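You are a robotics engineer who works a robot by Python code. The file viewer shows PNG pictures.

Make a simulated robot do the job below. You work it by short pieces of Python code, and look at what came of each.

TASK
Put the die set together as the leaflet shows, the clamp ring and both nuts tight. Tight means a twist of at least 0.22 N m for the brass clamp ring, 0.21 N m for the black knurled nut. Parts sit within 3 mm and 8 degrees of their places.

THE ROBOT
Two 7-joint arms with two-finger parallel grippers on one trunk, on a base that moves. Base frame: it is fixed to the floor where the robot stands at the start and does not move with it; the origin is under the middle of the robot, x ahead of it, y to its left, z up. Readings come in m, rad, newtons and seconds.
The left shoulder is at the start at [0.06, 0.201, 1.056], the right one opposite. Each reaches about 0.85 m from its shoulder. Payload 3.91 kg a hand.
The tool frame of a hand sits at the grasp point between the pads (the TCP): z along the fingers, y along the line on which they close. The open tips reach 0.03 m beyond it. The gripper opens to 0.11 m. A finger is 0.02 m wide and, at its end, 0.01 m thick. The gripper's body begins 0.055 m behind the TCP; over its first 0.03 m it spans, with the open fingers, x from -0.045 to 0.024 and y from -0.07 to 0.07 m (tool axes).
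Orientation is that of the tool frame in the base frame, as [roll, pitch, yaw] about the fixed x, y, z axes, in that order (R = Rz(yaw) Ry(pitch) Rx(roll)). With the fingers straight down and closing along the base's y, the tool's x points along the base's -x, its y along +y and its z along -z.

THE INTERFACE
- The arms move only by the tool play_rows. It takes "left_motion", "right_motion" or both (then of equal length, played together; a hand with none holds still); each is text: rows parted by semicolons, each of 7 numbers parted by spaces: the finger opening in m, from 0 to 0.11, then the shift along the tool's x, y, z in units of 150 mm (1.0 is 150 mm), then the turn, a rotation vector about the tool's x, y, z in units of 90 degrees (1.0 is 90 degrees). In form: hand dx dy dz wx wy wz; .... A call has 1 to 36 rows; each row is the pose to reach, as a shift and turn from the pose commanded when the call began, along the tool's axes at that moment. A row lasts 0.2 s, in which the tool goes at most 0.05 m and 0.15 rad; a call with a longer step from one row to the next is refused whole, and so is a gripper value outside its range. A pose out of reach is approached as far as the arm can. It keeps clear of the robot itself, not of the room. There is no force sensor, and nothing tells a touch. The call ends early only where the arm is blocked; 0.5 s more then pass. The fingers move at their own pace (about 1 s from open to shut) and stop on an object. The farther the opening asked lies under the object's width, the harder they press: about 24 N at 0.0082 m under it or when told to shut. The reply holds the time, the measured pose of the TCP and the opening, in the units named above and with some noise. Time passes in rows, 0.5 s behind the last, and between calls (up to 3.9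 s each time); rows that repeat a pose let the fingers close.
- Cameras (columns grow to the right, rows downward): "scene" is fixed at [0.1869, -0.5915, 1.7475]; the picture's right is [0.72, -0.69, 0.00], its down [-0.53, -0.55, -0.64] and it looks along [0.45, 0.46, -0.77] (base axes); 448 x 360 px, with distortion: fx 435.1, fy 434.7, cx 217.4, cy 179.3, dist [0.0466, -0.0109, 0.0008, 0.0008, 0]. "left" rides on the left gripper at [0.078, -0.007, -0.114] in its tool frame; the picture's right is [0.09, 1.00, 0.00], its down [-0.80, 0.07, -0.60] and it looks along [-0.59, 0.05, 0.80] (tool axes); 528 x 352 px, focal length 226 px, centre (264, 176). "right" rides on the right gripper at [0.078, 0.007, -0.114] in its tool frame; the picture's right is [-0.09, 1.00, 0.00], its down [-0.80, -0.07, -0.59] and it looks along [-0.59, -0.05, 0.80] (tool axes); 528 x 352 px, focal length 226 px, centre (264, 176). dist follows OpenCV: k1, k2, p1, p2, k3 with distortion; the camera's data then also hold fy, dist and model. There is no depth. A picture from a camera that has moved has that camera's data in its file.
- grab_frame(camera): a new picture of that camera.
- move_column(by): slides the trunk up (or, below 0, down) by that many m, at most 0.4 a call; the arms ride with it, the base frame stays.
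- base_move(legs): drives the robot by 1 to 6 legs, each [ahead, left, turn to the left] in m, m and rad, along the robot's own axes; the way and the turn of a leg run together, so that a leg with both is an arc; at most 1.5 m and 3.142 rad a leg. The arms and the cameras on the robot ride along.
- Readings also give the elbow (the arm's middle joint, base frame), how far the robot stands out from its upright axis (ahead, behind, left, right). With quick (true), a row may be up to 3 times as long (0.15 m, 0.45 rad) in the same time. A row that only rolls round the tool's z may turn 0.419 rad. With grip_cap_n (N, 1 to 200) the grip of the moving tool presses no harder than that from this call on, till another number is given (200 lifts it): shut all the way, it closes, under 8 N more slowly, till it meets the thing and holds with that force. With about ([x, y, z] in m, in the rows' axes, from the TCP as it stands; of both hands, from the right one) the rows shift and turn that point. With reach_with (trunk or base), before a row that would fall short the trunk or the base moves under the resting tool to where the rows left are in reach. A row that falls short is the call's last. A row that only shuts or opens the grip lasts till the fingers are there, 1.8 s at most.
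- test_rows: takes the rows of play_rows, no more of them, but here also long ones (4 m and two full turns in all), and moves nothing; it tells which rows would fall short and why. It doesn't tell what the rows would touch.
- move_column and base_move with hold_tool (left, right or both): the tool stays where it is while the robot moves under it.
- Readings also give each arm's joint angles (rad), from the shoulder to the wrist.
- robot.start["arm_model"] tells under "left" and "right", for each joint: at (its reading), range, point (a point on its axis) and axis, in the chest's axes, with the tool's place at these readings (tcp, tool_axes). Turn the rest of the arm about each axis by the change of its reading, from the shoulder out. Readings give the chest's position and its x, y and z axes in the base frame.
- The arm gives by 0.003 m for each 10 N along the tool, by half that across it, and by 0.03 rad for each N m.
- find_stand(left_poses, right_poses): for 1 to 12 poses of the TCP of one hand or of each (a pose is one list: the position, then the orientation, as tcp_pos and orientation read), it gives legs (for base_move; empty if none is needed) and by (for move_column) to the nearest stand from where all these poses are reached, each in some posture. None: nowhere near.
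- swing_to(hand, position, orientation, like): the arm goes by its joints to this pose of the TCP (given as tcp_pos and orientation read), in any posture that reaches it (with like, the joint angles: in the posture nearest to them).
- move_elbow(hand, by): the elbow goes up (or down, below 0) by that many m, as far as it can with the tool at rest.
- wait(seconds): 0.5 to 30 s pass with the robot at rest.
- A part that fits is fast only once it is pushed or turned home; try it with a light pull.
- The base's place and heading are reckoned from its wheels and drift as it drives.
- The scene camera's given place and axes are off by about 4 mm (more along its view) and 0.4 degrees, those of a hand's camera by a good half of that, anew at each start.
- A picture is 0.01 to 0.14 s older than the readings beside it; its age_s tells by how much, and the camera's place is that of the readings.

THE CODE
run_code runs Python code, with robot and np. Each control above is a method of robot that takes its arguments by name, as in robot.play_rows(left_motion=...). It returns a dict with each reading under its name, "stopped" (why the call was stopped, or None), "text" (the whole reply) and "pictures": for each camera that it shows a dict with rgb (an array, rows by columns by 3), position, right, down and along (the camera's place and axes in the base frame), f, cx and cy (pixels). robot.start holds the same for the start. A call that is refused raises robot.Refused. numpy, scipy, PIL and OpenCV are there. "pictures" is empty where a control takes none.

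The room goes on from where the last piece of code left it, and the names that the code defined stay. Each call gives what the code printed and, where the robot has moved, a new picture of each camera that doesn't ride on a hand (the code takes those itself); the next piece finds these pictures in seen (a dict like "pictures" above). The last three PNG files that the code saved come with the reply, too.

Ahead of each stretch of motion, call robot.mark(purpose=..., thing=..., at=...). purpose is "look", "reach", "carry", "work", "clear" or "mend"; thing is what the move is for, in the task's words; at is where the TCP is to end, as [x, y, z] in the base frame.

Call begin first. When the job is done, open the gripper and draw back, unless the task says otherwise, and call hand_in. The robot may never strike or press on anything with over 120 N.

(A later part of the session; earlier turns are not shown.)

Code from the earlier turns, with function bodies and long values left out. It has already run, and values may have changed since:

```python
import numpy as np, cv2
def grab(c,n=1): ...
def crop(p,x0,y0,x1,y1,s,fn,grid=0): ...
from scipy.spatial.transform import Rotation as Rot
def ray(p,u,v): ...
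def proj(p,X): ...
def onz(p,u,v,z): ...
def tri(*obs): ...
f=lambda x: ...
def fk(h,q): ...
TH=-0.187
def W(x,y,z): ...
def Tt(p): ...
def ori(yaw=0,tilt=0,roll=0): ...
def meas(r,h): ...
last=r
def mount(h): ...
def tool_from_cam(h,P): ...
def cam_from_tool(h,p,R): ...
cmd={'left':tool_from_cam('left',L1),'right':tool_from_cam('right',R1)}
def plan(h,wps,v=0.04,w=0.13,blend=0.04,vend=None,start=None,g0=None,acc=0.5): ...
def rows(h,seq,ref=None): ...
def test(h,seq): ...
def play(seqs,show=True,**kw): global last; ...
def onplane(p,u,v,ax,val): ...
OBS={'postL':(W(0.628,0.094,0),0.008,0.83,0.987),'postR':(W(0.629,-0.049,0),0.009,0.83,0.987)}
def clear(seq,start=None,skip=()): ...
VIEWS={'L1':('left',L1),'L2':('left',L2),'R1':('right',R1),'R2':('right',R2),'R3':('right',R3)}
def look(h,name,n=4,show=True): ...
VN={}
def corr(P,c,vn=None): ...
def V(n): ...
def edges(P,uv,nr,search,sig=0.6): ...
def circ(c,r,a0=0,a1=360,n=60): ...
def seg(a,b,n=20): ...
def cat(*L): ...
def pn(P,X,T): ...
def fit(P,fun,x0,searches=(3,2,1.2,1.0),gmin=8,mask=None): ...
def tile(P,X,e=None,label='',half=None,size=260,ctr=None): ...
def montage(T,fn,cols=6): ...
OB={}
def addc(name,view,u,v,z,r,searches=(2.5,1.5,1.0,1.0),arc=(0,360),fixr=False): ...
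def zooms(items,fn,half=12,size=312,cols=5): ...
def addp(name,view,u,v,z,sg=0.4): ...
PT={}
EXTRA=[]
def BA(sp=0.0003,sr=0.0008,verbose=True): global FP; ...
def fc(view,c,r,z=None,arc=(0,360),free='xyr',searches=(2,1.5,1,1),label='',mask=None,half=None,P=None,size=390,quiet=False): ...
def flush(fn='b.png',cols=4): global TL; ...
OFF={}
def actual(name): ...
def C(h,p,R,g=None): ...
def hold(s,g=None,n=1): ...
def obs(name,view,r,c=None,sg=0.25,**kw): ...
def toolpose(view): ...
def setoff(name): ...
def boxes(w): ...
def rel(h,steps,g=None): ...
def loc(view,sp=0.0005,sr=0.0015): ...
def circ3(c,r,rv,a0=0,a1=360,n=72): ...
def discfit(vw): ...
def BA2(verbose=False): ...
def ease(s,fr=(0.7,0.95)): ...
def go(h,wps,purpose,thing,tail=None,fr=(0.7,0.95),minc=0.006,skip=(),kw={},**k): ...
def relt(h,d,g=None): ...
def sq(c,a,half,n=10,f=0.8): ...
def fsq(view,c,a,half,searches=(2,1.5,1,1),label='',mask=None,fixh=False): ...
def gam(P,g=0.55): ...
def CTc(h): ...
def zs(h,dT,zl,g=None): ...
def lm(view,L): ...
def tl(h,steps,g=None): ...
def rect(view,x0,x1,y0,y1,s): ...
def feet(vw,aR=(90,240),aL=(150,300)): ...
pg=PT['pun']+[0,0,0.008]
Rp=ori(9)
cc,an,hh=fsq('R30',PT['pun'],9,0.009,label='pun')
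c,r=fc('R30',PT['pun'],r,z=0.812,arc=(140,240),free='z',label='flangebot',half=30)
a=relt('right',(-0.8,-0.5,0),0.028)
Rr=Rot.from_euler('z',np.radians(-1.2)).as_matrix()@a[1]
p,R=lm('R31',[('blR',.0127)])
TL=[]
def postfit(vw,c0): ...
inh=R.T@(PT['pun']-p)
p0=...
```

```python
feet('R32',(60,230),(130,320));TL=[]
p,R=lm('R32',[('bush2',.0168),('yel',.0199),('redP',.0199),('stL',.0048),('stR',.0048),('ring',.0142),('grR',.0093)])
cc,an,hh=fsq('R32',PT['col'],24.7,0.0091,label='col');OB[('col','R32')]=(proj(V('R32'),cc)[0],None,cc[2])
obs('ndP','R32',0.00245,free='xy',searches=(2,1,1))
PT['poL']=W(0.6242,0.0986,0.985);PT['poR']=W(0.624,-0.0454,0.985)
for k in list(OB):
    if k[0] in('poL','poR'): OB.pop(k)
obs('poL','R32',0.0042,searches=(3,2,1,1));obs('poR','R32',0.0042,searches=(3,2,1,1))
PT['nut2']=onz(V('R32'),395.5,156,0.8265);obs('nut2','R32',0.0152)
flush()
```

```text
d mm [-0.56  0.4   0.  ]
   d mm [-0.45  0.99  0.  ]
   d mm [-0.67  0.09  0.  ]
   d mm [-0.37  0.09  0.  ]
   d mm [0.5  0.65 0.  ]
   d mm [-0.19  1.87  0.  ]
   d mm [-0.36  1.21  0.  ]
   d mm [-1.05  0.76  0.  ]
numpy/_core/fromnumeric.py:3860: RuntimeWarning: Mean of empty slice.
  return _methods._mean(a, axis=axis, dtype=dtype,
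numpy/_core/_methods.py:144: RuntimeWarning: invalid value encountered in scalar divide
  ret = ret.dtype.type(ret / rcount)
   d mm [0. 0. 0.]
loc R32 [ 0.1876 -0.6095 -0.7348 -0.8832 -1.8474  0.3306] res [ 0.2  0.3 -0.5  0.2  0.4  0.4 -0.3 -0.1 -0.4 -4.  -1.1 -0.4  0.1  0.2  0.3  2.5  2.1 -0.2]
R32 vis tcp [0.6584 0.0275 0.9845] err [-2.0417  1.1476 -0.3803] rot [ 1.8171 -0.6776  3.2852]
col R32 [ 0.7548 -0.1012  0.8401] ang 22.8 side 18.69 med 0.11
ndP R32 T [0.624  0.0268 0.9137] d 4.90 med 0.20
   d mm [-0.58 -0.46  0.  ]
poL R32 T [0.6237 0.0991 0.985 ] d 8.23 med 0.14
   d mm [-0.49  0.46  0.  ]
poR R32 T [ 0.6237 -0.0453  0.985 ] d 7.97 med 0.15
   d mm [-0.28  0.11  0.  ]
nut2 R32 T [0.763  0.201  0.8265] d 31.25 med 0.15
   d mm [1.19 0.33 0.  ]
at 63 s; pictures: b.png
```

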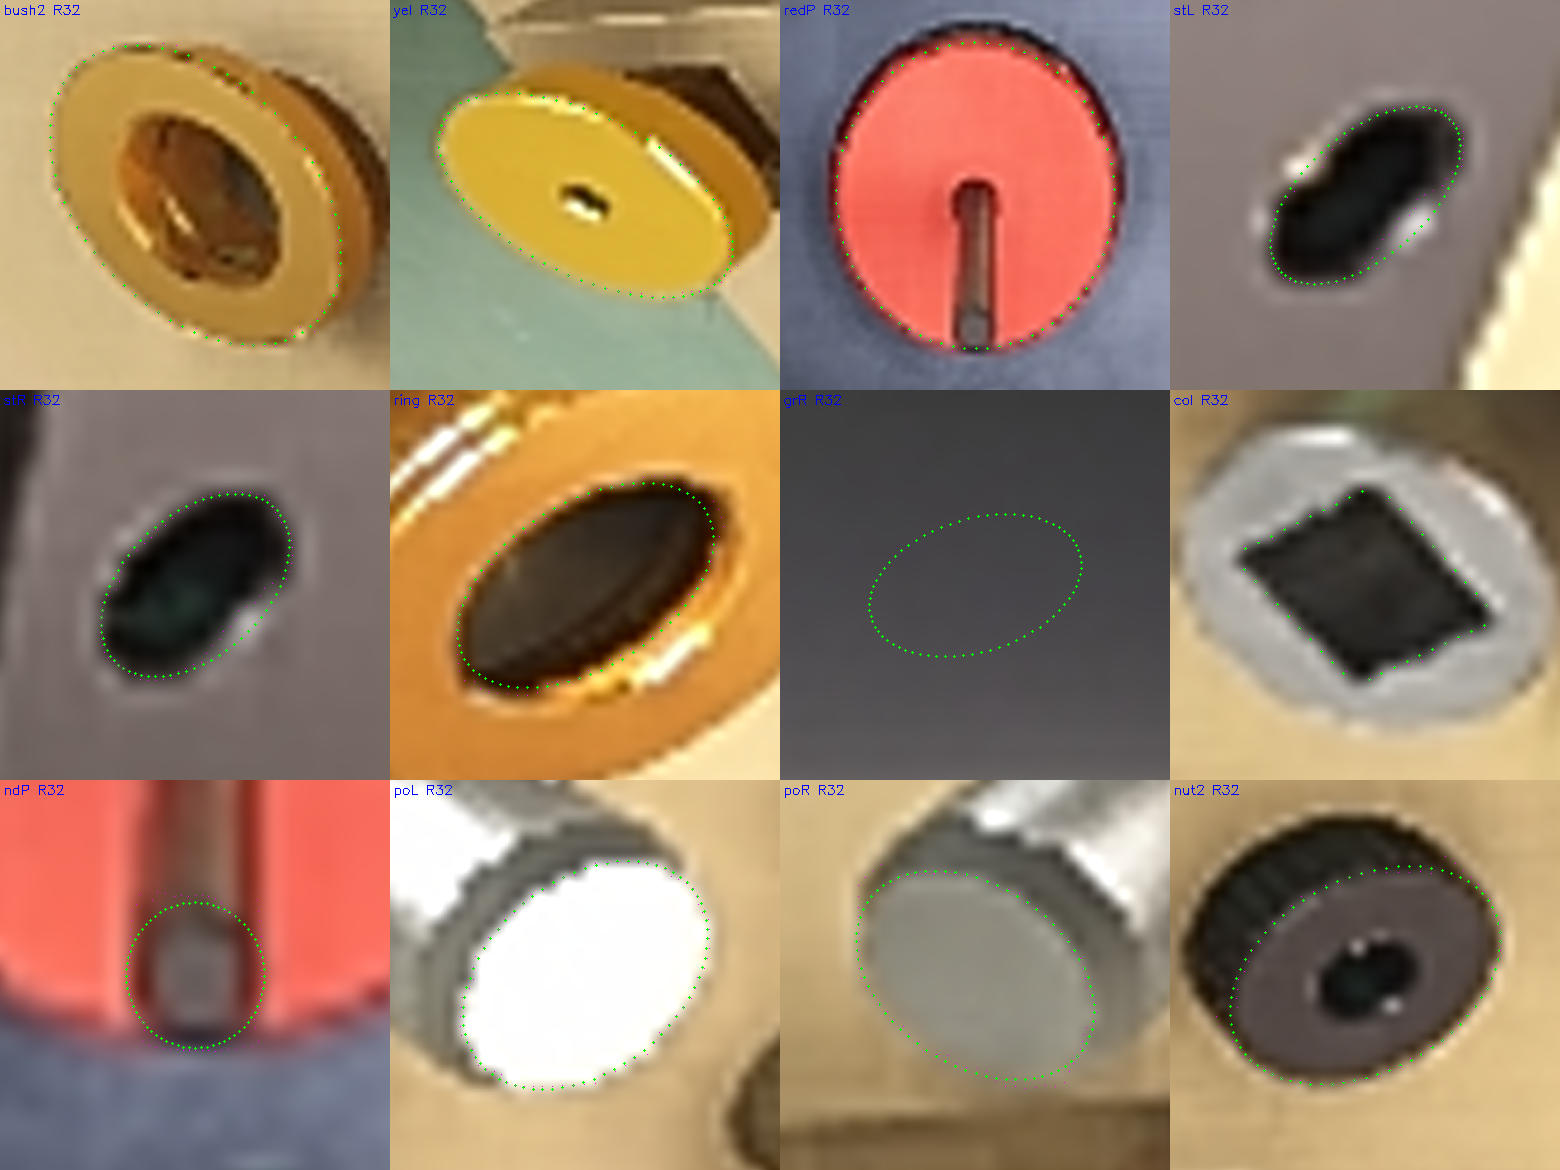

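```python
OB.pop(('grR','R32'));obs('grL','R32',0.0093,searches=(2,1,1));obs('nut2','L1',0.0155,searches=(2,1,1));TL=[]
EXTRA.append(lambda X:np.r_[(X('poL')-X('fL'))[:2],(X('poR')-X('fR'))[:2],X('poL')[2]-X('poR')[2],X('nut1')[2]-X('nut2')[2]]/0.00015)
BA2();print([ (k,Tt(PT[k])) for k in('ndP','redP','hN','hF','fL','fR','poL','poR','nut2')])
C0=(PT['hN']+PT['hF']+PT['fL']+PT['fR'])/4;print(Tt(C0))
setoff('R32');print(OFF['right'][0]*1000)
inb=np.array([0.0011,0.0001,0.061])
tgt=PT['ndP']+[0,0,0.003]-ori(0)@inb
go('right',[C('right',tgt+[0,0,0.006],ori(0)),C('right',tgt,ori(0))],'carry','the square post',fr=(0.7,0.95,1),blend=0.01,v=0.02)
R33=look('right','R33')
feet('R33',(60,230),(130,320));p,R=lm('R33',[('bush2',.0168),('poL',.0041),('poR',.0041),('stR',.0048),('nut2',.0156)]);TL=[]
print('needle tip in hand',R.T@(PT['ndP']-p)*1000,'bore',inb*1000)
```

```text
grL R32 T [0.864  0.3379 0.84  ] d 17.93 med 0.15
   d mm [0.06 0.79 0.  ]
nut2 L1 T [0.7602 0.1989 0.8265] d 34.12 med 0.26
   d mm [-1.65 -1.81  0.  ]
cost 64.03501047498148 n 326 FP [0.03   0.0099 0.0012]
left [ 1.0299  1.1448 -2.7899 -0.5837  1.229   0.084 ] sd [0.3495 0.4807 0.7153 2.0923 1.6905 1.3259]
right [-2.0457 -0.8486  0.3178 -2.3335 -3.5234 -0.9013] sd [0.1928 0.3704 0.7146 1.3812 0.9952 0.9181]
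scene [-4.896   1.9202  5.7823  1.6223 -4.9803 -0.9441] sd [2.8883 2.955  1.6459 2.5018 2.4821 1.6185]
big {('nut2', 'L1'): [0.2, 0.8], ('redP', 'R32'): [0.0, -1.0]}
[('ndP', array([0.6241, 0.0268, 0.9146])), ('redP', array([0.6231, 0.0268, 0.8456])), ('hN', array([0.5899, 0.0267, 0.8374])), ('hF', array([0.6579, 0.0269, 0.8374])), ('fL', array([0.6242, 0.0989, 0.8374])), ('fR', array([ 0.6241, -0.0453,  0.8375])), ('poL', array([0.6241, 0.099 , 0.9852])), ('poR', array([ 0.6241, -0.0453,  0.9851])), ('nut2', array([0.7612, 0.1996, 0.8283]))]
[0.624  0.0268 0.8374]
[ 1.4778 -1.4292  0.318 ]
clear (0.0324, 'needle', 'f1', 6) rows 7 every row is in reach
right t=64.2 T [0.6248 0.026  0.9802] err mm [-2.1354  0.4263  1.3248] rot [0.0037 0.0013 0.0045] grip 0.0179 q [-0.293, 0.644, 0.499, 1.827, -0.628, 1.084, 1.143] col [-0.5, 0.09]
R33 tcpT [0.6256 0.0265 0.9783] err mm [-1.3418  0.9609 -0.6082] rot [0.0045 0.0028 0.0057]
   d mm [-0.48  0.84  0.  ]
   d mm [-0.43  0.18  0.  ]
   d mm [-0.36  1.05  0.  ]
   d mm [-0.59 -0.12  0.  ]
   d mm [-0.58  1.27  0.  ]
   d mm [-0.84 -0.62  0.  ]
   d mm [-0.67  0.13  0.  ]
loc R33 [-0.1588 -0.5073  0.9665  0.1068 -1.1006 -0.0425] res [-0.2  0.4  0.1  0.1  0.3  0.3  0.2 -0.3 -0.5 -0.1  0.8  0.9 -0.8 -0.8]
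R33 vis tcp [0.6255 0.026  0.9792] err [-1.404   0.4328  0.3599] rot [4.8271 1.7264 5.6778]
needle tip in hand [ 1.3837  0.623  64.6805] bore [ 1.1  0.1 61. ]
at 64 s; pictures: scene, a.png
```

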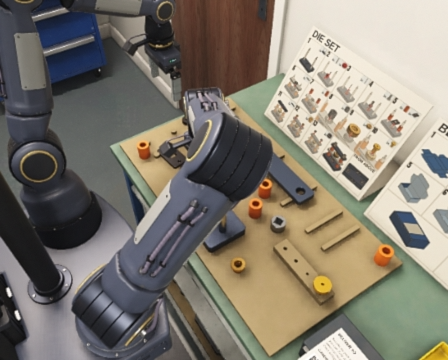

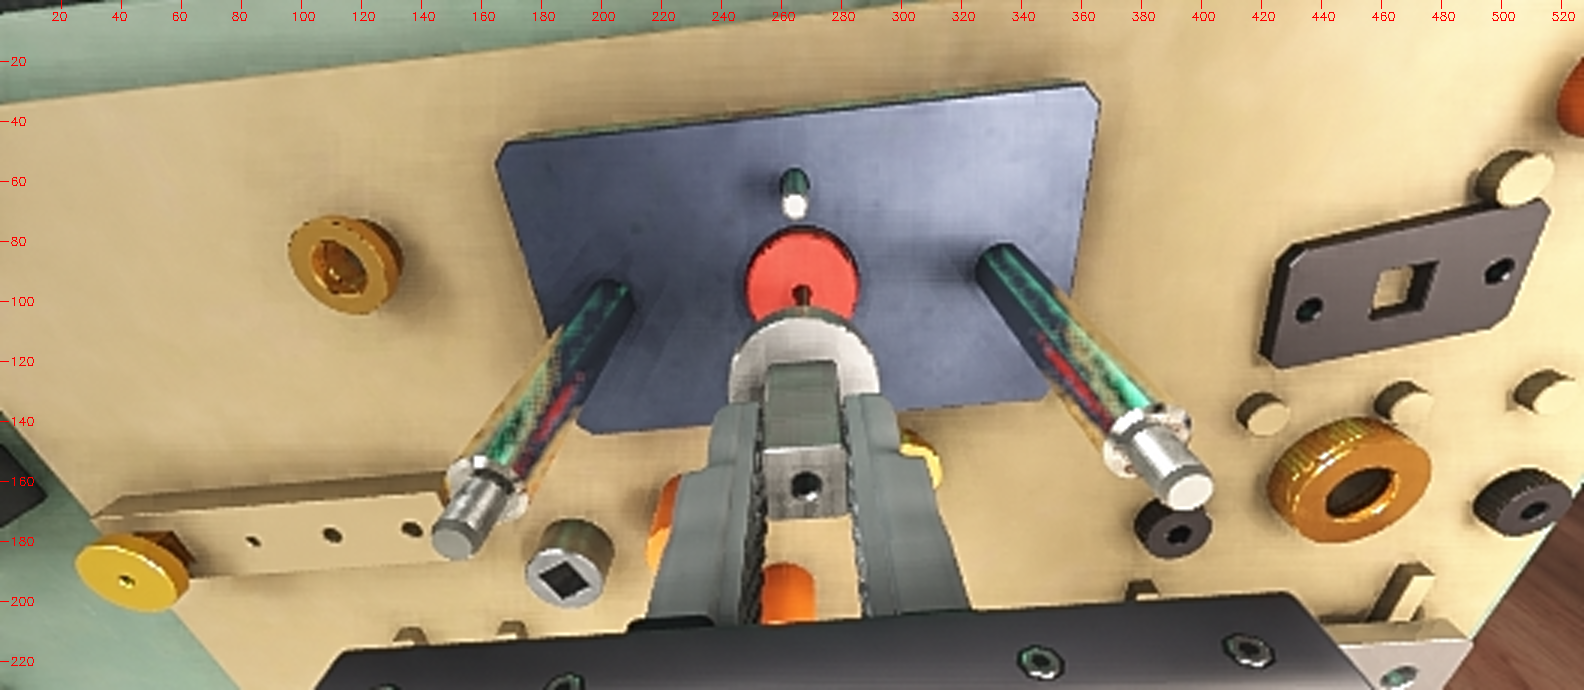

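```python
robot.mark(purpose='carry',thing='the square post',at=(C0+[0,0,0.07]).tolist())
play({'right':tl('right',[(0.3,0.5,1.5),(0.3,0.5,3.5),(0.3,0.5,5.5),(0.3,0.5,7.3),(0.3,0.5,7.5)])}); R34=look('right','R34',show=False)
feet('R34',(60,230),(130,320));p,R=lm('R34',[('bush2',.0168),('poL',.0041),('poR',.0041),('stR',.0048)]);TL=[]
print('needle tip in hand',R.T@(PT['ndP']-p)*1000,'bore',inb*1000);postfit('R34',inh);TL=[];crop(gam(R34),235,60,305,180,8,'c.png',10)
```

```text
right t=65.4 T [0.6242 0.0271 0.9718] err mm [-2.3645  1.0643  0.4262] rot [0.0037 0.0013 0.0045] grip 0.0179 q [-0.298, 0.658, 0.49, 1.836, -0.639, 1.063, 1.154] col [-0.5, 0.09]
R34 tcpT [0.6252 0.0272 0.9724] err mm [-1.4     1.1184  0.9798] rot [0.0057 0.0029 0.0039]
   d mm [-0.62 -0.23  0.  ]
   d mm [-0.15 -0.2   0.  ]
   d mm [-0.61 -0.24  0.  ]
   d mm [0.29 0.01 0.  ]
   d mm [-0.04 -0.48  0.  ]
   d mm [-0.18 -0.2   0.  ]
loc R34 [ 0.232   0.2088 -0.2915 -0.5016 -1.3746  1.2687] res [-0.   0.9  0.3 -0.2 -0.4  0.4 -0.2 -0.7  0.1 -0.   0.4  0.5]
R34 vis tcp [0.6254 0.0274 0.9721] err [-1.2147  1.3679  0.6889] rot [5.4786 1.4144 5.1332]
needle tip in hand [ 1.3084 -0.8161 57.5032] bore [ 1.1  0.1 61. ]
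R34 top [1.2731 0.0565] 0.5320161332863687 flange [0.9325 0.0326] 0.3389459600662068 0.2513789185546634
at 65 s; pictures: scene, c.png
```

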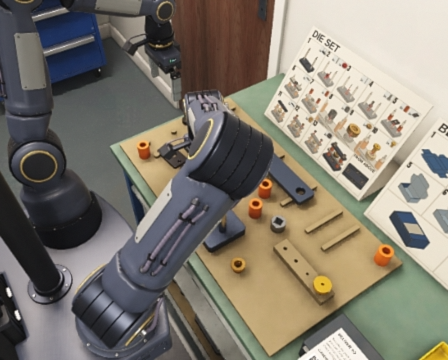

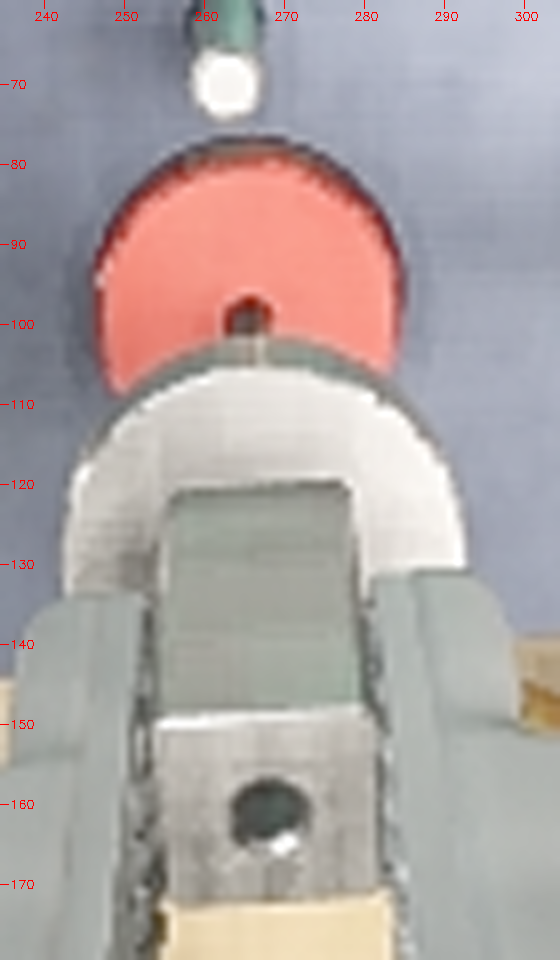

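```python
p0,R0_=cmd['right']
go('right',[(p0+W(0.1,-0.7,-20)/1000,None,None),(p0+W(0.1,-0.7,-65.8)/1000,None,None)],'carry','the square post',v=0.018,blend=0.005,fr=(0.8,))
R35=look('right','R35')
feet('R35',(60,230),(130,320));p,R=lm('R35',[('bush2',.0168)]);TL=[]
print('red top in hand',R.T@(C0+[0,0,0.0082]-p)*1000);postfit('R35',inh);TL=[]
```

```text
clear (-0.0025, 'needle', 'f1', 2) rows 7 every row is in reach
Traceback (most recent call last):
  File "code59", line 3, in <module>
    go('right',[(p0+W(0.1,-0.7,-20)/1000,None,None),(p0+W(0.1,-0.7,-65.8)/1000,None,None)],'carry','the square post',v=0.018,blend=0.005,fr=(0.8,))
    ~~^^^^^^^^^^^^^^^^^^^^^^^^^^^^^^^^^^^^^^^^^^^^^^^^^^^^^^^^^^^^^^^^^^^^^^^^^^^^^^^^^^^^^^^^^^^^^^^^^^^^^^^^^^^^^^^^^^^^^^^^^^^^^^^^^^^^^^^^^^^^^
  File "code30", line 16, in go
    if c[0]<minc or 'every row' not in t['text']: raise RuntimeError('not moved')
                                                  ^^^^^^^^^^^^^^^^^^^^^^^^^^^^^^^
RuntimeError: not moved
at 65 s; pictures: scene
```

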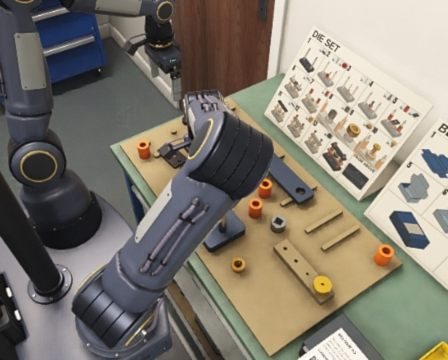

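```python
_clear=clear
def clear(seq,start=None,skip=(),h=None):
    return _clear([(p,R,max(g,HELD)) for p,R,g in seq],skip=skip)
HELD=0.018
go('right',[(p0+W(0.1,-0.7,-20)/1000,None,None),(p0+W(0.1,-0.7,-65.8)/1000,None,None)],'carry','the square post',v=0.018,blend=0.005,fr=(0.8,),minc=0.003)
R35=look('right','R35')
feet('R35',(60,230),(130,320));p,R=lm('R35',[('bush2',.0168)]);TL=[]
print('red top in hand',R.T@(C0+[0,0,0.0082]-p)*1000);postfit('R35',inh);TL=[]
```

```text
clear (0.0047, 'needle', 'f1', 2) rows 7 every row is in reach
right t=66.9 T [0.6265 0.0264 0.9075] err mm [-0.1966  1.0739  1.9262] rot [-0.0025  0.0003  0.0035] grip 0.018 q [-0.295, 0.784, 0.426, 1.888, -0.764, 0.913, 1.241] col [-0.5, 0.09]
R35 tcpT [0.6251 0.0264 0.9065] err mm [-1.5692  1.0392  0.914 ] rot [-0.002  -0.002   0.0041]
   d mm [-1.09 -0.11  0.  ]
   d mm [-1.05 -0.63  0.  ]
   d mm [-1.18  0.25  0.  ]
loc R35 [ 0.8784  0.2178  0.5917 -0.0915 -0.1201  0.5413] res [-0.1 -0.1  0.2  0.   0.   0.4]
R35 vis tcp [0.626  0.0268 0.9071] err [-0.748   1.417   1.5056] rot [-2.1145 -2.1392  4.6676]
red top in hand [ 2.1684  0.3079 61.4293]
R35 top [1.2497 0.2209] 0.03592058727034935 flange [0.7289 0.0876] 0.30625179324174917 0.18226966898441235
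at 67 s; pictures: scene, a.png
```

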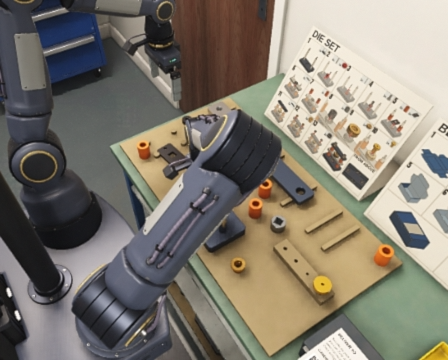

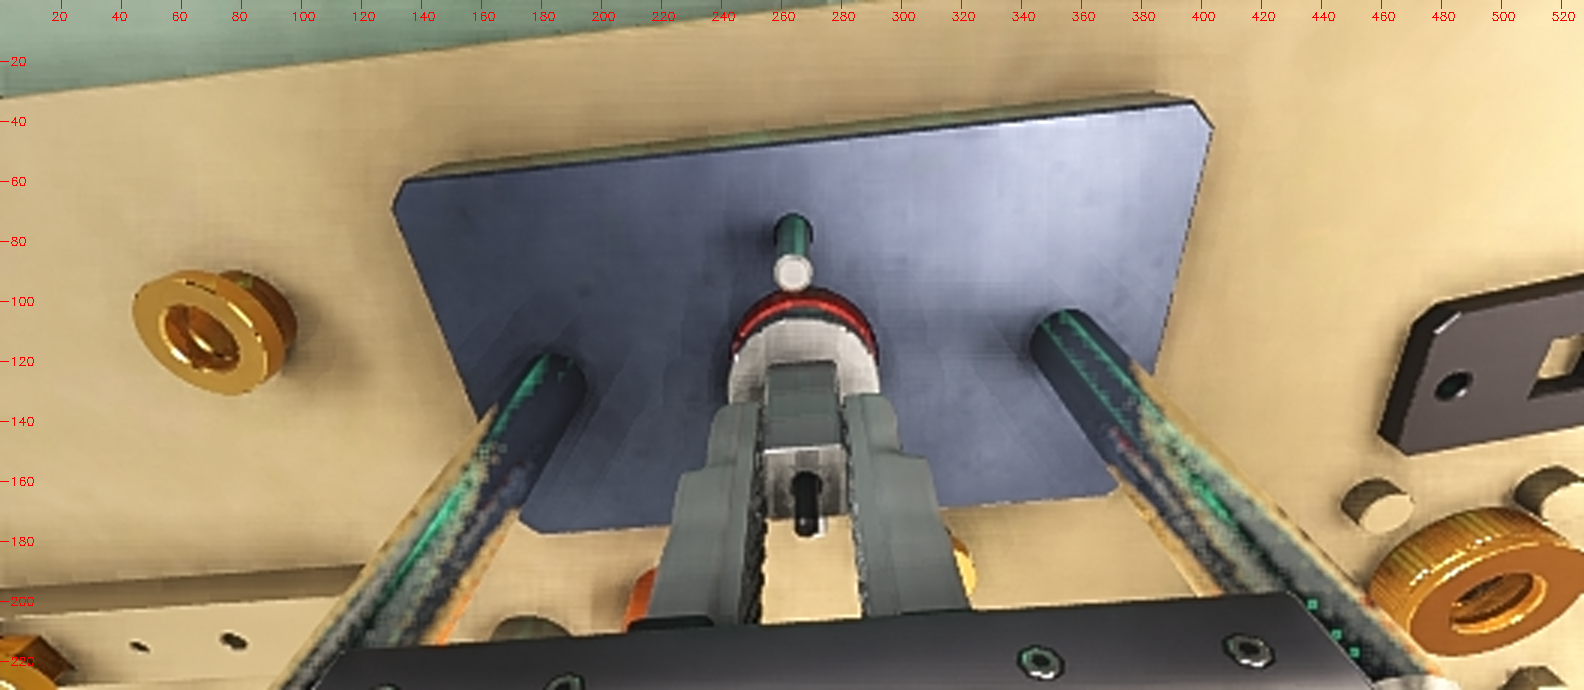

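```python
robot.mark(purpose='carry',thing='the square post',at=(C0+[0,0,0.07]).tolist())
s=rel('right',[(-0.6,0.1,0.6),(-1.2,0.2,0.6)]);s+=hold(s,0.034)
play({'right':s});HELD=0
R36=look('right','R36',show=False)
feet('R36',(60,230),(130,320));p,R=lm('R36',[('bush2',.0168)]);TL=[]
cc,an,hh=fsq('R36',C0+[0,0,0.0082+0.0539],0,0.0091,label='sq');print(Tt(cc-C0)*1000);PT['sqP']=cc
flush()
ZB=0.8126
OBS['sq']=(C0,0.013,0.845,0.9)
for yaw in (0,-20,-45):
    Ro=ori(yaw,-35);gp=PT['or3']-[0,0,0.012]
    fin=PT['fR']+[0,0,0.0445-0.012]
    print(yaw,clear([(fin-0.018*Ro[:,2],Ro,0.05)]),clear([(gp-0.018*Ro[:,2],Ro,0.05)]))
    test('right',plan('right',[(cmd['right'][0]+[0,0,0.1],None,None),(gp-0.018*Ro[:,2]+[0,0,0.1],Ro,None),(gp-0.018*Ro[:,2],Ro,None),(fin-0.018*Ro[:,2]+[0,0,0.16],Ro,None),(fin-0.018*Ro[:,2],Ro,None)]))
print(Tt(PT['or3']),Tt(PT['or1']))
```

```text
right t=68.2 T [0.6226 0.0251 0.9056] err mm [-2.9136 -0.4779 -0.5738] rot [-0.0045  0.0003  0.0035] grip 0.0335 q [-0.298, 0.784, 0.424, 1.895, -0.766, 0.908, 1.246] col [-0.5, 0.09]
R36 tcpT [0.6244 0.0272 0.9081] err mm [-1.0799  1.6302  1.9591] rot [-0.0007 -0.0014  0.0034]
   d mm [ 1.41 -0.47  0.  ]
   d mm [1.81 1.38 0.  ]
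   d mm [ 0.87 -1.62  0.  ]
loc R36 [-0.5829 -0.3349 -2.2789 -0.2902  0.1535  1.5981] res [-0.2 -0.1 -0.3 -0.7  0.3  0.4]
R36 vis tcp [0.6239 0.0268 0.9059] err [-1.5943  1.1942 -0.3207] rot [-1.0326 -1.3315  5.0456]
sq R36 [0.6243 0.0268 0.8995] ang -0.8 side 17.85 med 0.16
[ 0.3425  0.0065 62.1   ]
0 (0.0119, 'postR', 'cam', 0) (0.082, 'sq', 'f1', 0)
every row is in reach
-20 (0.0118, 'postR', 'cam', 0) (0.0745, 'postR', 'cam', 0)
every row is in reach
-45 (0.0116, 'postR', 'cam', 0) (0.0607, 'postR', 'f2', 0)
every row is in reach
[ 0.7316 -0.0351  0.8569] [0.5865 0.3111 0.8569]
at 68 s; pictures: scene, b.png
```

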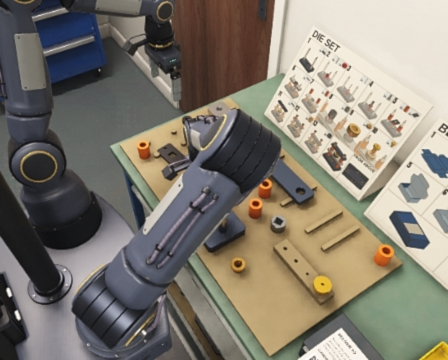

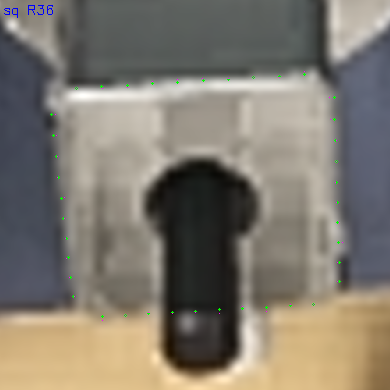

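```python
def rect3(c,a,hl,hw,n=14,f=0.75):
    an=TH+a;u=np.array([np.cos(an),np.sin(an),0]);v=np.array([-np.sin(an),np.cos(an),0])
    return cat(seg(c+hw*v-f*hl*u,c+hw*v+f*hl*u,n),seg(c-hw*v-f*hl*u,c-hw*v+f*hl*u,n),seg(c+hl*u-f*hw*v*.8,c+hl*u+f*hw*v*.8,n//2),seg(c-hl*u-f*hw*v*.8,c-hl*u+f*hw*v*.8,n//2))
def frect(view,c,a,hl,hw,searches=(3,2,1,1),label='',mask=None,fix=False):
    P=V(view);fun=lambda x:rect3(np.array([x[0],x[1],c[2]]),x[2]*30,hl if fix else x[3],hw if fix else x[4],n=24)
    x,m,e=fit(P,fun,[c[0],c[1],np.radians(a)/30,hl,hw],searches,mask=mask);cc=np.array([x[0],x[1],c[2]])
    print(label,view,Tt(cc),'ang %.2f L %.2f W %.2f med %.2f'%(np.degrees(x[2]*30),x[3]*2000,x[4]*2000,m));TL.append(tile(P,fun(x)[0],e,label+' '+view,size=390));return cc,np.degrees(x[2]*30)
cs=(PT['stL']+PT['stR'])/2;d=Tt(PT['stL']-PT['stR']);print(Tt(cs),np.degrees(np.arctan2(d[1],d[0])),np.linalg.norm(d))
frect('R33',cs,98,0.045,0.025,label='strip');frect('L2',cs,98,0.045,0.025,label='strip');fsq('R33',cs,98,0.0096,label='sqh');fsq('L2',cs,98,0.0096,label='sqh')
X,e=tri((V('R33'),507,57),(V('L2'),229.5,8),(V('L1'),363,70));print('peg',Tt(X),e)
fc('R33',X,0.009,label='peg')
cg=(PT['grL']+PT['grR'])/2;print(Tt(PT['grL']),Tt(PT['grR']),Tt(PT['blL']),Tt(PT['blR']))
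frect('S0',cg,90,0.1,0.032,label='grey');frect('S0',(PT['blL']+PT['blR'])/2,90,0.1,0.032,label='blue');frect('L1',(PT['blL']+PT['blR'])/2,90,0.1,0.032,label='blue')
flush()
```

```text
[0.6511 0.2612 0.8227] 97.91075462568591 0.06778246836107313
strip R33 [0.6508 0.2608 0.8227] ang 97.92 L 89.11 W 49.11 med 0.14
strip L2 [0.651  0.2616 0.8227] ang 98.03 L 90.27 W 50.06 med 0.14
sqh R33 [0.6509 0.2609 0.8227] ang 98.5 side 19.89 med 0.14
sqh L2 [0.6516 0.2621 0.8227] ang 97.3 side 17.07 med 0.19
peg [0.6128 0.2865 0.8213] [1.3, 1.0, 0.5]
peg R33 T [0.6145 0.2888 0.8213] d 16.86 med 0.18
[0.8636 0.3374 0.8402] [0.8639 0.1934 0.8402] [0.8636 0.0874 0.8402] [ 0.8637 -0.0564  0.8402]
grey S0 [0.8638 0.2704 0.8402] ang 89.92 L 209.70 W 58.26 med 0.12
blue S0 [0.8638 0.0155 0.8402] ang 90.05 L 199.38 W 55.75 med 0.09
blue L1 [0.8633 0.0155 0.8402] ang 89.82 L 199.27 W 56.31 med 0.14
at 68 s; pictures: b.png
```

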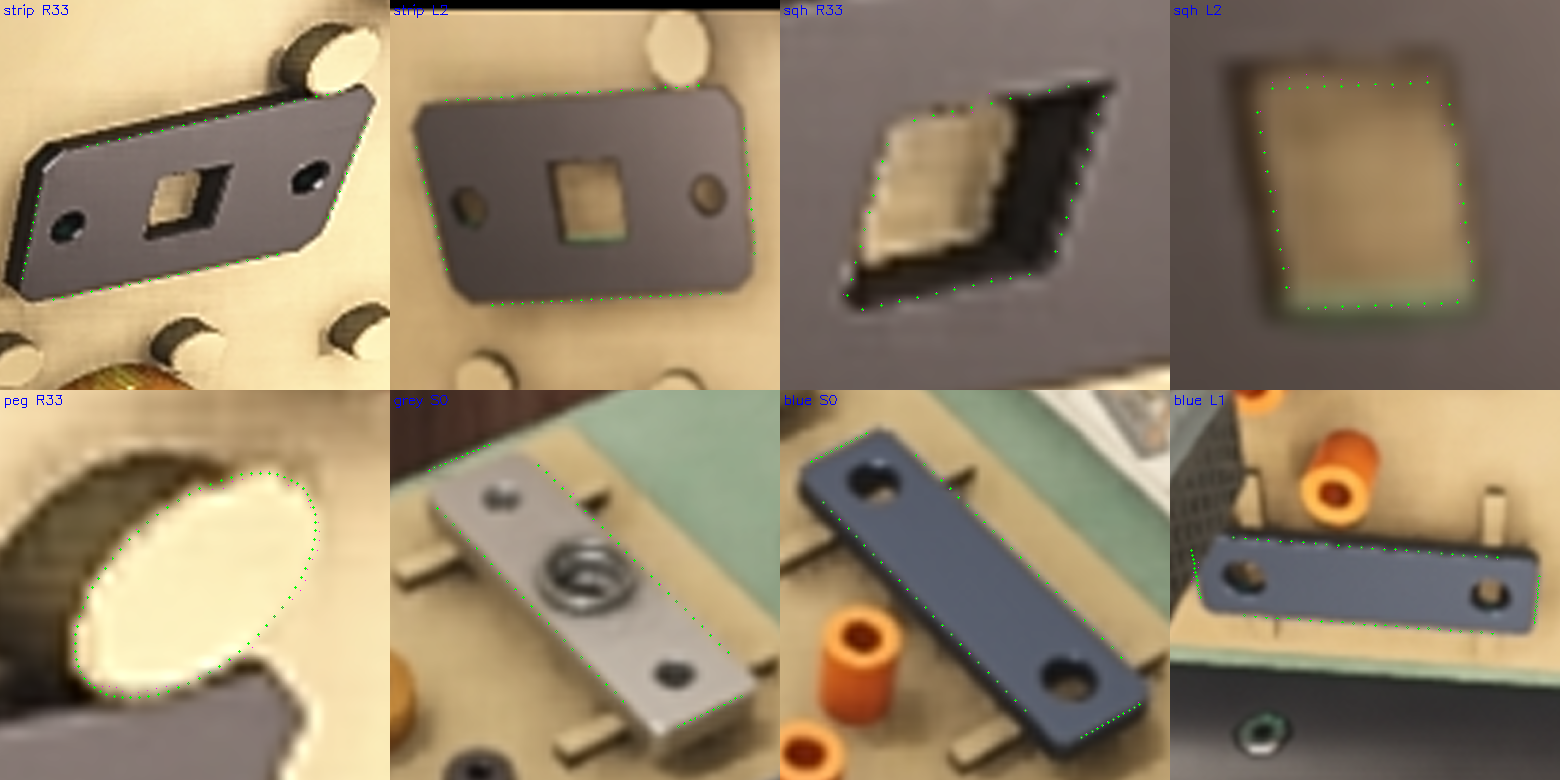

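```python
VIEWS['L2'][1]['cmd']=(cmd['left'][0].copy(),cmd['left'][1].copy());setoff('L2');print(Tt(OFF['left'][0])*1000)
OFF['right']=(W(1.6,-0.9,-0.6)/1000,Rot.from_rotvec(W(0.001,-0.001,-0.003)).as_matrix())
def go2(W_,purpose,thing,at=None,minc=0.006,fr=(0.7,0.95),tails={},kw={},held={},**k):
    global HELD
    k.setdefault('blend',0.05);k.setdefault('vend',0.34);S={};ok=True
    for h,wps in W_.items():
        s=ease(plan(h,wps,**k),fr) if not isinstance(wps,dict) else wps['seq']
        if h in tails: s+=tails[h](s)
        H0=HELD;HELD=held.get(h,0);c=clear(s);HELD=H0
        t=robot.test_rows(**{h+'_motion':rows(h,s if len(s)<=36 else [s[int(round(i))] for i in np.linspace(0,len(s)-1,36)])})
        print(h,'clear',c,'rows',len(s),t['text']);S[h]=s
        ok&=c[0]>=minc and 'every row' in t['text']
    if not ok: raise RuntimeError('not moved')
    h=list(S)[0];robot.mark(purpose=purpose,thing=thing,at=(S[h][-1][0] if at is None else at).tolist())
    return play(S,**kw)
Ro=ori(-20,-35);gp=PT['or3']-[0,0,0.012];pg=gp-0.018*Ro[:,2]
p0=cmd['right'][0];Rs=ori(-82);ps=cs+[0,0,0.03-0.005]
go2({'right':[(p0+[0,0,0.075],None,0.04),C('right',W(0.70,0.02,0.985),ori(-8,-12),0.05),C('right',pg+[0,0,0.07],Ro,0.052),C('right',pg,Ro,0.052)],
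     'left':[C('left',ps+[0,0,0.07],Rs,0.068),C('left',ps,Rs,0.068)]},'reach','an orange spacer and the stripper plate',blend=0.04)
R37=look('right','R37');L3=look('left','L3',show=False);crop(L3,0,0,528,230,3,'c.png',20)
```

```text
[-0.0105 -2.1372 -1.1631]
right clear (0.0034, 'sq', 'f1', 0) rows 13 every row is in reach
left clear (0.1034, 'postL', 'motor', 12) rows 17 every row is in reach
Traceback (most recent call last):
  File "code63", line 19, in <module>
    go2({'right':[(p0+[0,0,0.075],None,0.04),C('right',W(0.70,0.02,0.985),ori(-8,-12),0.05),C('right',pg+[0,0,0.07],Ro,0.052),C('right',pg,Ro,0.052)],
    ~~~^^^^^^^^^^^^^^^^^^^^^^^^^^^^^^^^^^^^^^^^^^^^^^^^^^^^^^^^^^^^^^^^^^^^^^^^^^^^^^^^^^^^^^^^^^^^^^^^^^^^^^^^^^^^^^^^^^^^^^^^^^^^^^^^^^^^^^^^^^^^^^^
  File "code63", line 14, in go2
    if not ok: raise RuntimeError('not moved')
               ^^^^^^^^^^^^^^^^^^^^^^^^^^^^^^^
RuntimeError: not moved
at 68 s; pictures: scene
```

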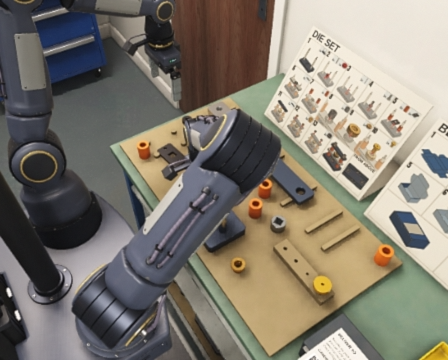

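```python
go2({'right':[(p0+[0,0,0.075],None,0.04),C('right',W(0.70,0.02,0.985),ori(-8,-12),0.05),C('right',pg+[0,0,0.07],Ro,0.052),C('right',pg,Ro,0.052)],
     'left':[C('left',ps+[0,0,0.07],Rs,0.068),C('left',ps,Rs,0.068)]},'reach','an orange spacer and the stripper plate',blend=0.04,minc=0.003)
R37=look('right','R37');L3=look('left','L3',show=False);crop(L3,0,0,528,230,3,'c.png',20)
```

```text
right clear (0.0034, 'sq', 'f1', 0) rows 13 every row is in reach
left clear (0.1034, 'postL', 'motor', 12) rows 17 every row is in reach
right t=72.2 T [ 0.7403 -0.0383  0.8598] err mm [-2.5984  1.1881  0.7526] rot [-0.0055 -0.0004  0.0041] grip 0.0526 q [0.051, 1.19, 0.44, 1.141, -0.372, 1.477, 0.857] col [-0.5, 0.09]
left t=72.2 T [0.6493 0.2624 0.8467] err mm [-1.7404  3.3403  0.1195] rot [-0.0054  0.0001  0.    ] grip 0.0682 q [0.038, 0.576, -0.126, 2.053, -0.562, 0.527, -1.091] col [-0.5, 0.09]
R37 tcpT [ 0.7404 -0.0384  0.8598] err mm [-2.5155  1.1117  0.7879] rot [-0.0068  0.0003  0.0043]
L3 tcpT [0.6504 0.2615 0.847 ] err mm [-0.6377  2.4322  0.4438] rot [-0.0068 -0.0009 -0.0012]
at 72 s; pictures: scene, a.png, c.png
```

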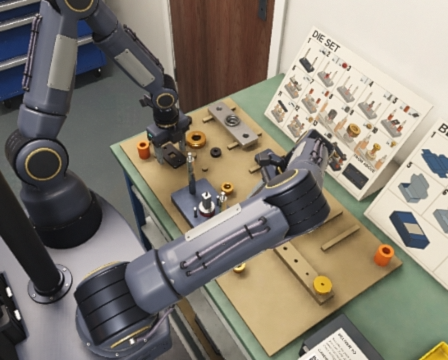

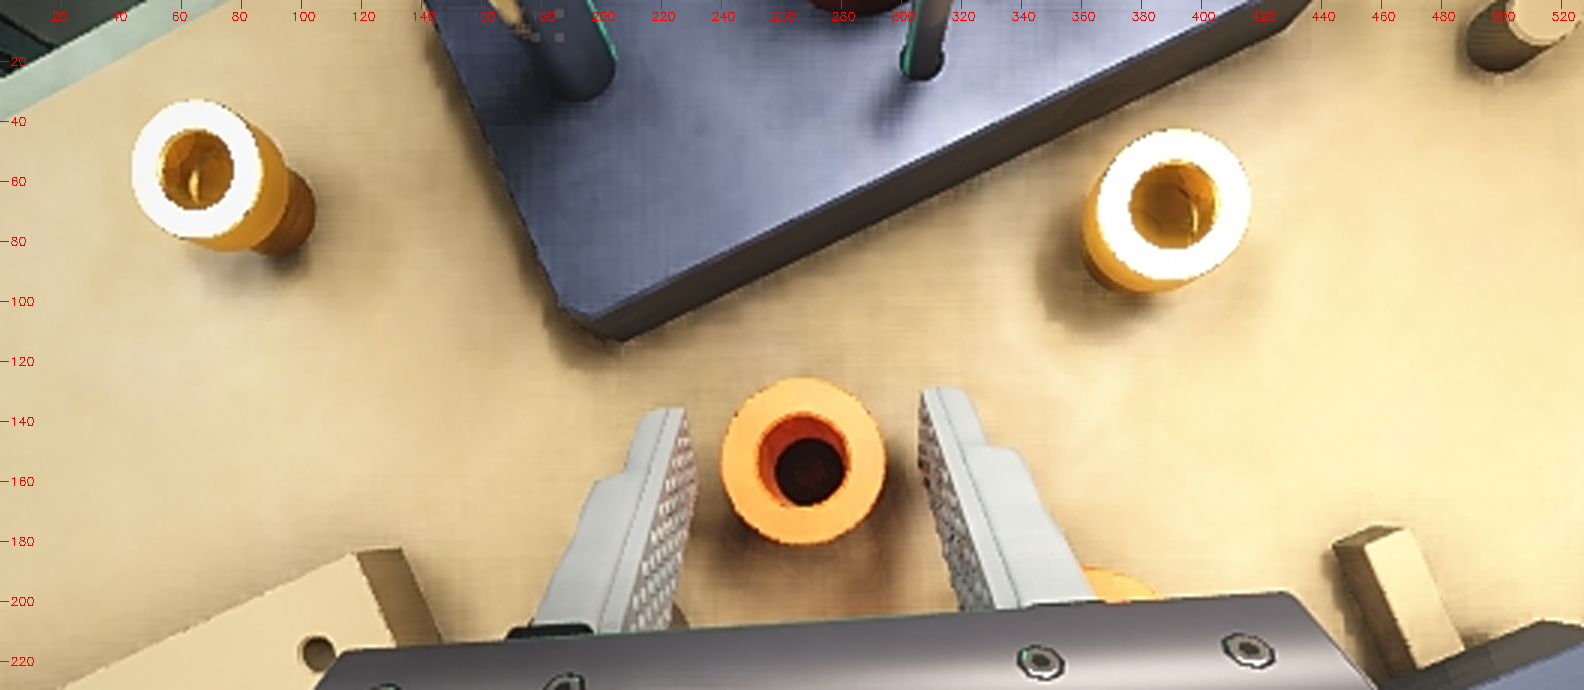

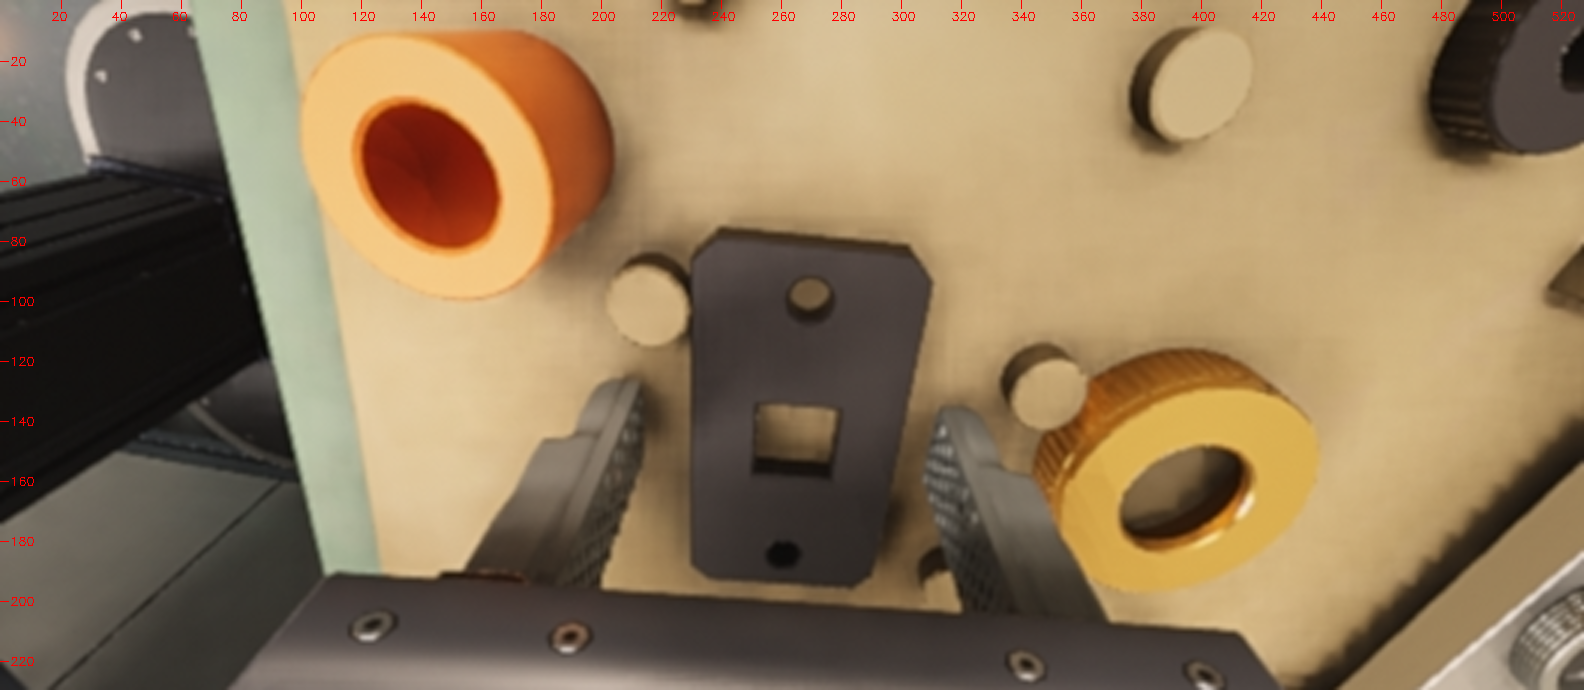

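```python
for n,r in [('or3',.0168),('bush1',.0168),('bush2',.0168)]: obs(n,'R37',r,searches=(3,2,1,1),sg=0.2)
obs('fR','R37',0.00905,arc=(-100,70),free='xy',searches=(3,2,1,1),half=25);obs('hF','R37',0.0049,arc=(-90,70),free='xy',searches=(3,2,1,1),half=15,sg=0.4)
for n,r in [('or1',.0168),('stL',.0048),('stR',.0048),('ring',.0287)]: obs(n,'L3',r,searches=(4,3,2,1,1),sg=0.25)
flush();BA2()
print(VN['R37']*1000,VN['L3']*1000)
p,R=toolpose('R37');print('or3 in hand',R.T@(PT['or3']-p)*1000,'axis',R.T@[0,0,1.],Tt(PT['or3']))
c,r=fc('R37',PT['or3'],0.0095,label='bore');c,r=fc('R37',PT['or3'],0.0095,z=ZB,label='borebottom',free='xyr')
p,R=toolpose('L3');cs=(PT['stL']+PT['stR'])/2;print('strip in hand',R.T@(cs-p)*1000,R.T@(PT['stL']-PT['stR'])*1000,Tt(p))
frect('L3',cs,98,0.045,0.025,label='strip');fsq('L3',cs,98,0.0098,label='sqh');flush('c.png')
```

```text
or3 R37 T [ 0.7314 -0.0353  0.8569] d 33.72 med 0.19
   d mm [-0.22 -0.22  0.  ]
bush1 R37 T [0.7111 0.0653 0.836 ] d 33.71 med 0.15
   d mm [-0.91  0.66  0.  ]
bush2 R37 T [ 0.6018 -0.1432  0.836 ] d 33.71 med 0.23
   d mm [-1.7  -1.38  0.  ]
fR R37 T [ 0.6224 -0.0457  0.8375] d 18.10 med 0.15
   d mm [-1.65 -0.39  0.  ]
hF R37 T [0.6571 0.0268 0.8374] d 9.80 med 0.16
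   d mm [-0.79 -0.13  0.  ]
or1 L3 T [0.5876 0.3108 0.8569] d 33.53 med 0.27
   d mm [ 1.13 -0.31  0.  ]
stL L3 T [0.6472 0.2964 0.8228] d 6.42 med 0.30
   d mm [0.78 1.66 0.  ]
stR L3 T [0.6566 0.2278 0.8227] d 9.04 med 0.14
   d mm [0.88 0.15 0.  ]
ring L3 T [0.7432 0.2723 0.8327] d 56.94 med 0.18
   d mm [ 2.2  -0.59  0.  ]
cost 86.95140466727759 n 382 FP [0.0299 0.0099 0.0011]
left [ 1.0363  1.2051 -2.6696 -0.5477  0.9917  0.4491] sd [0.3331 0.4511 0.6415 1.9626 1.5957 1.2823]
right [-2.1152 -0.8822  0.326  -3.0374 -3.0648 -0.9465] sd [0.1722 0.3317 0.6029 1.1161 0.8585 0.8283]
scene [-5.3007  3.0462  6.3424  2.6808 -4.5292 -1.1007] sd [2.8063 2.9174 1.6332 2.4643 2.4014 1.5911]
big {('nut2', 'L1'): [0.2, 0.8], ('stL', 'L2'): [0.9, 0.0], ('redP', 'R32'): [0.0, -1.0]}
[ 0.4223  0.2254 -1.0832  0.5206 -0.8217 -0.6693] [-0.7508 -0.0654 -0.5432  0.1666  0.3935  0.1745]
or3 in hand [ 6.6162 -0.1586  6.958 ] axis [ 0.571  -0.0044 -0.8209] [ 0.7319 -0.0351  0.8568]
bore R37 T [ 0.7316 -0.0349  0.8568] d 18.77 med 0.16
borebottom R37 T [ 0.7316 -0.035   0.8126] d 18.71 med 0.14
strip in hand [ 0.4584  1.5384 24.2399] [68.6253 -0.0251 -0.2803] [0.6497 0.2613 0.8465]
strip L3 [0.6512 0.2624 0.8222] ang 97.67 L 91.07 W 49.60 med 0.11
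sqh L3 [0.6506 0.2615 0.8222] ang 99.0 side 18.66 med 0.14
at 72 s; pictures: b.png, c.png
```

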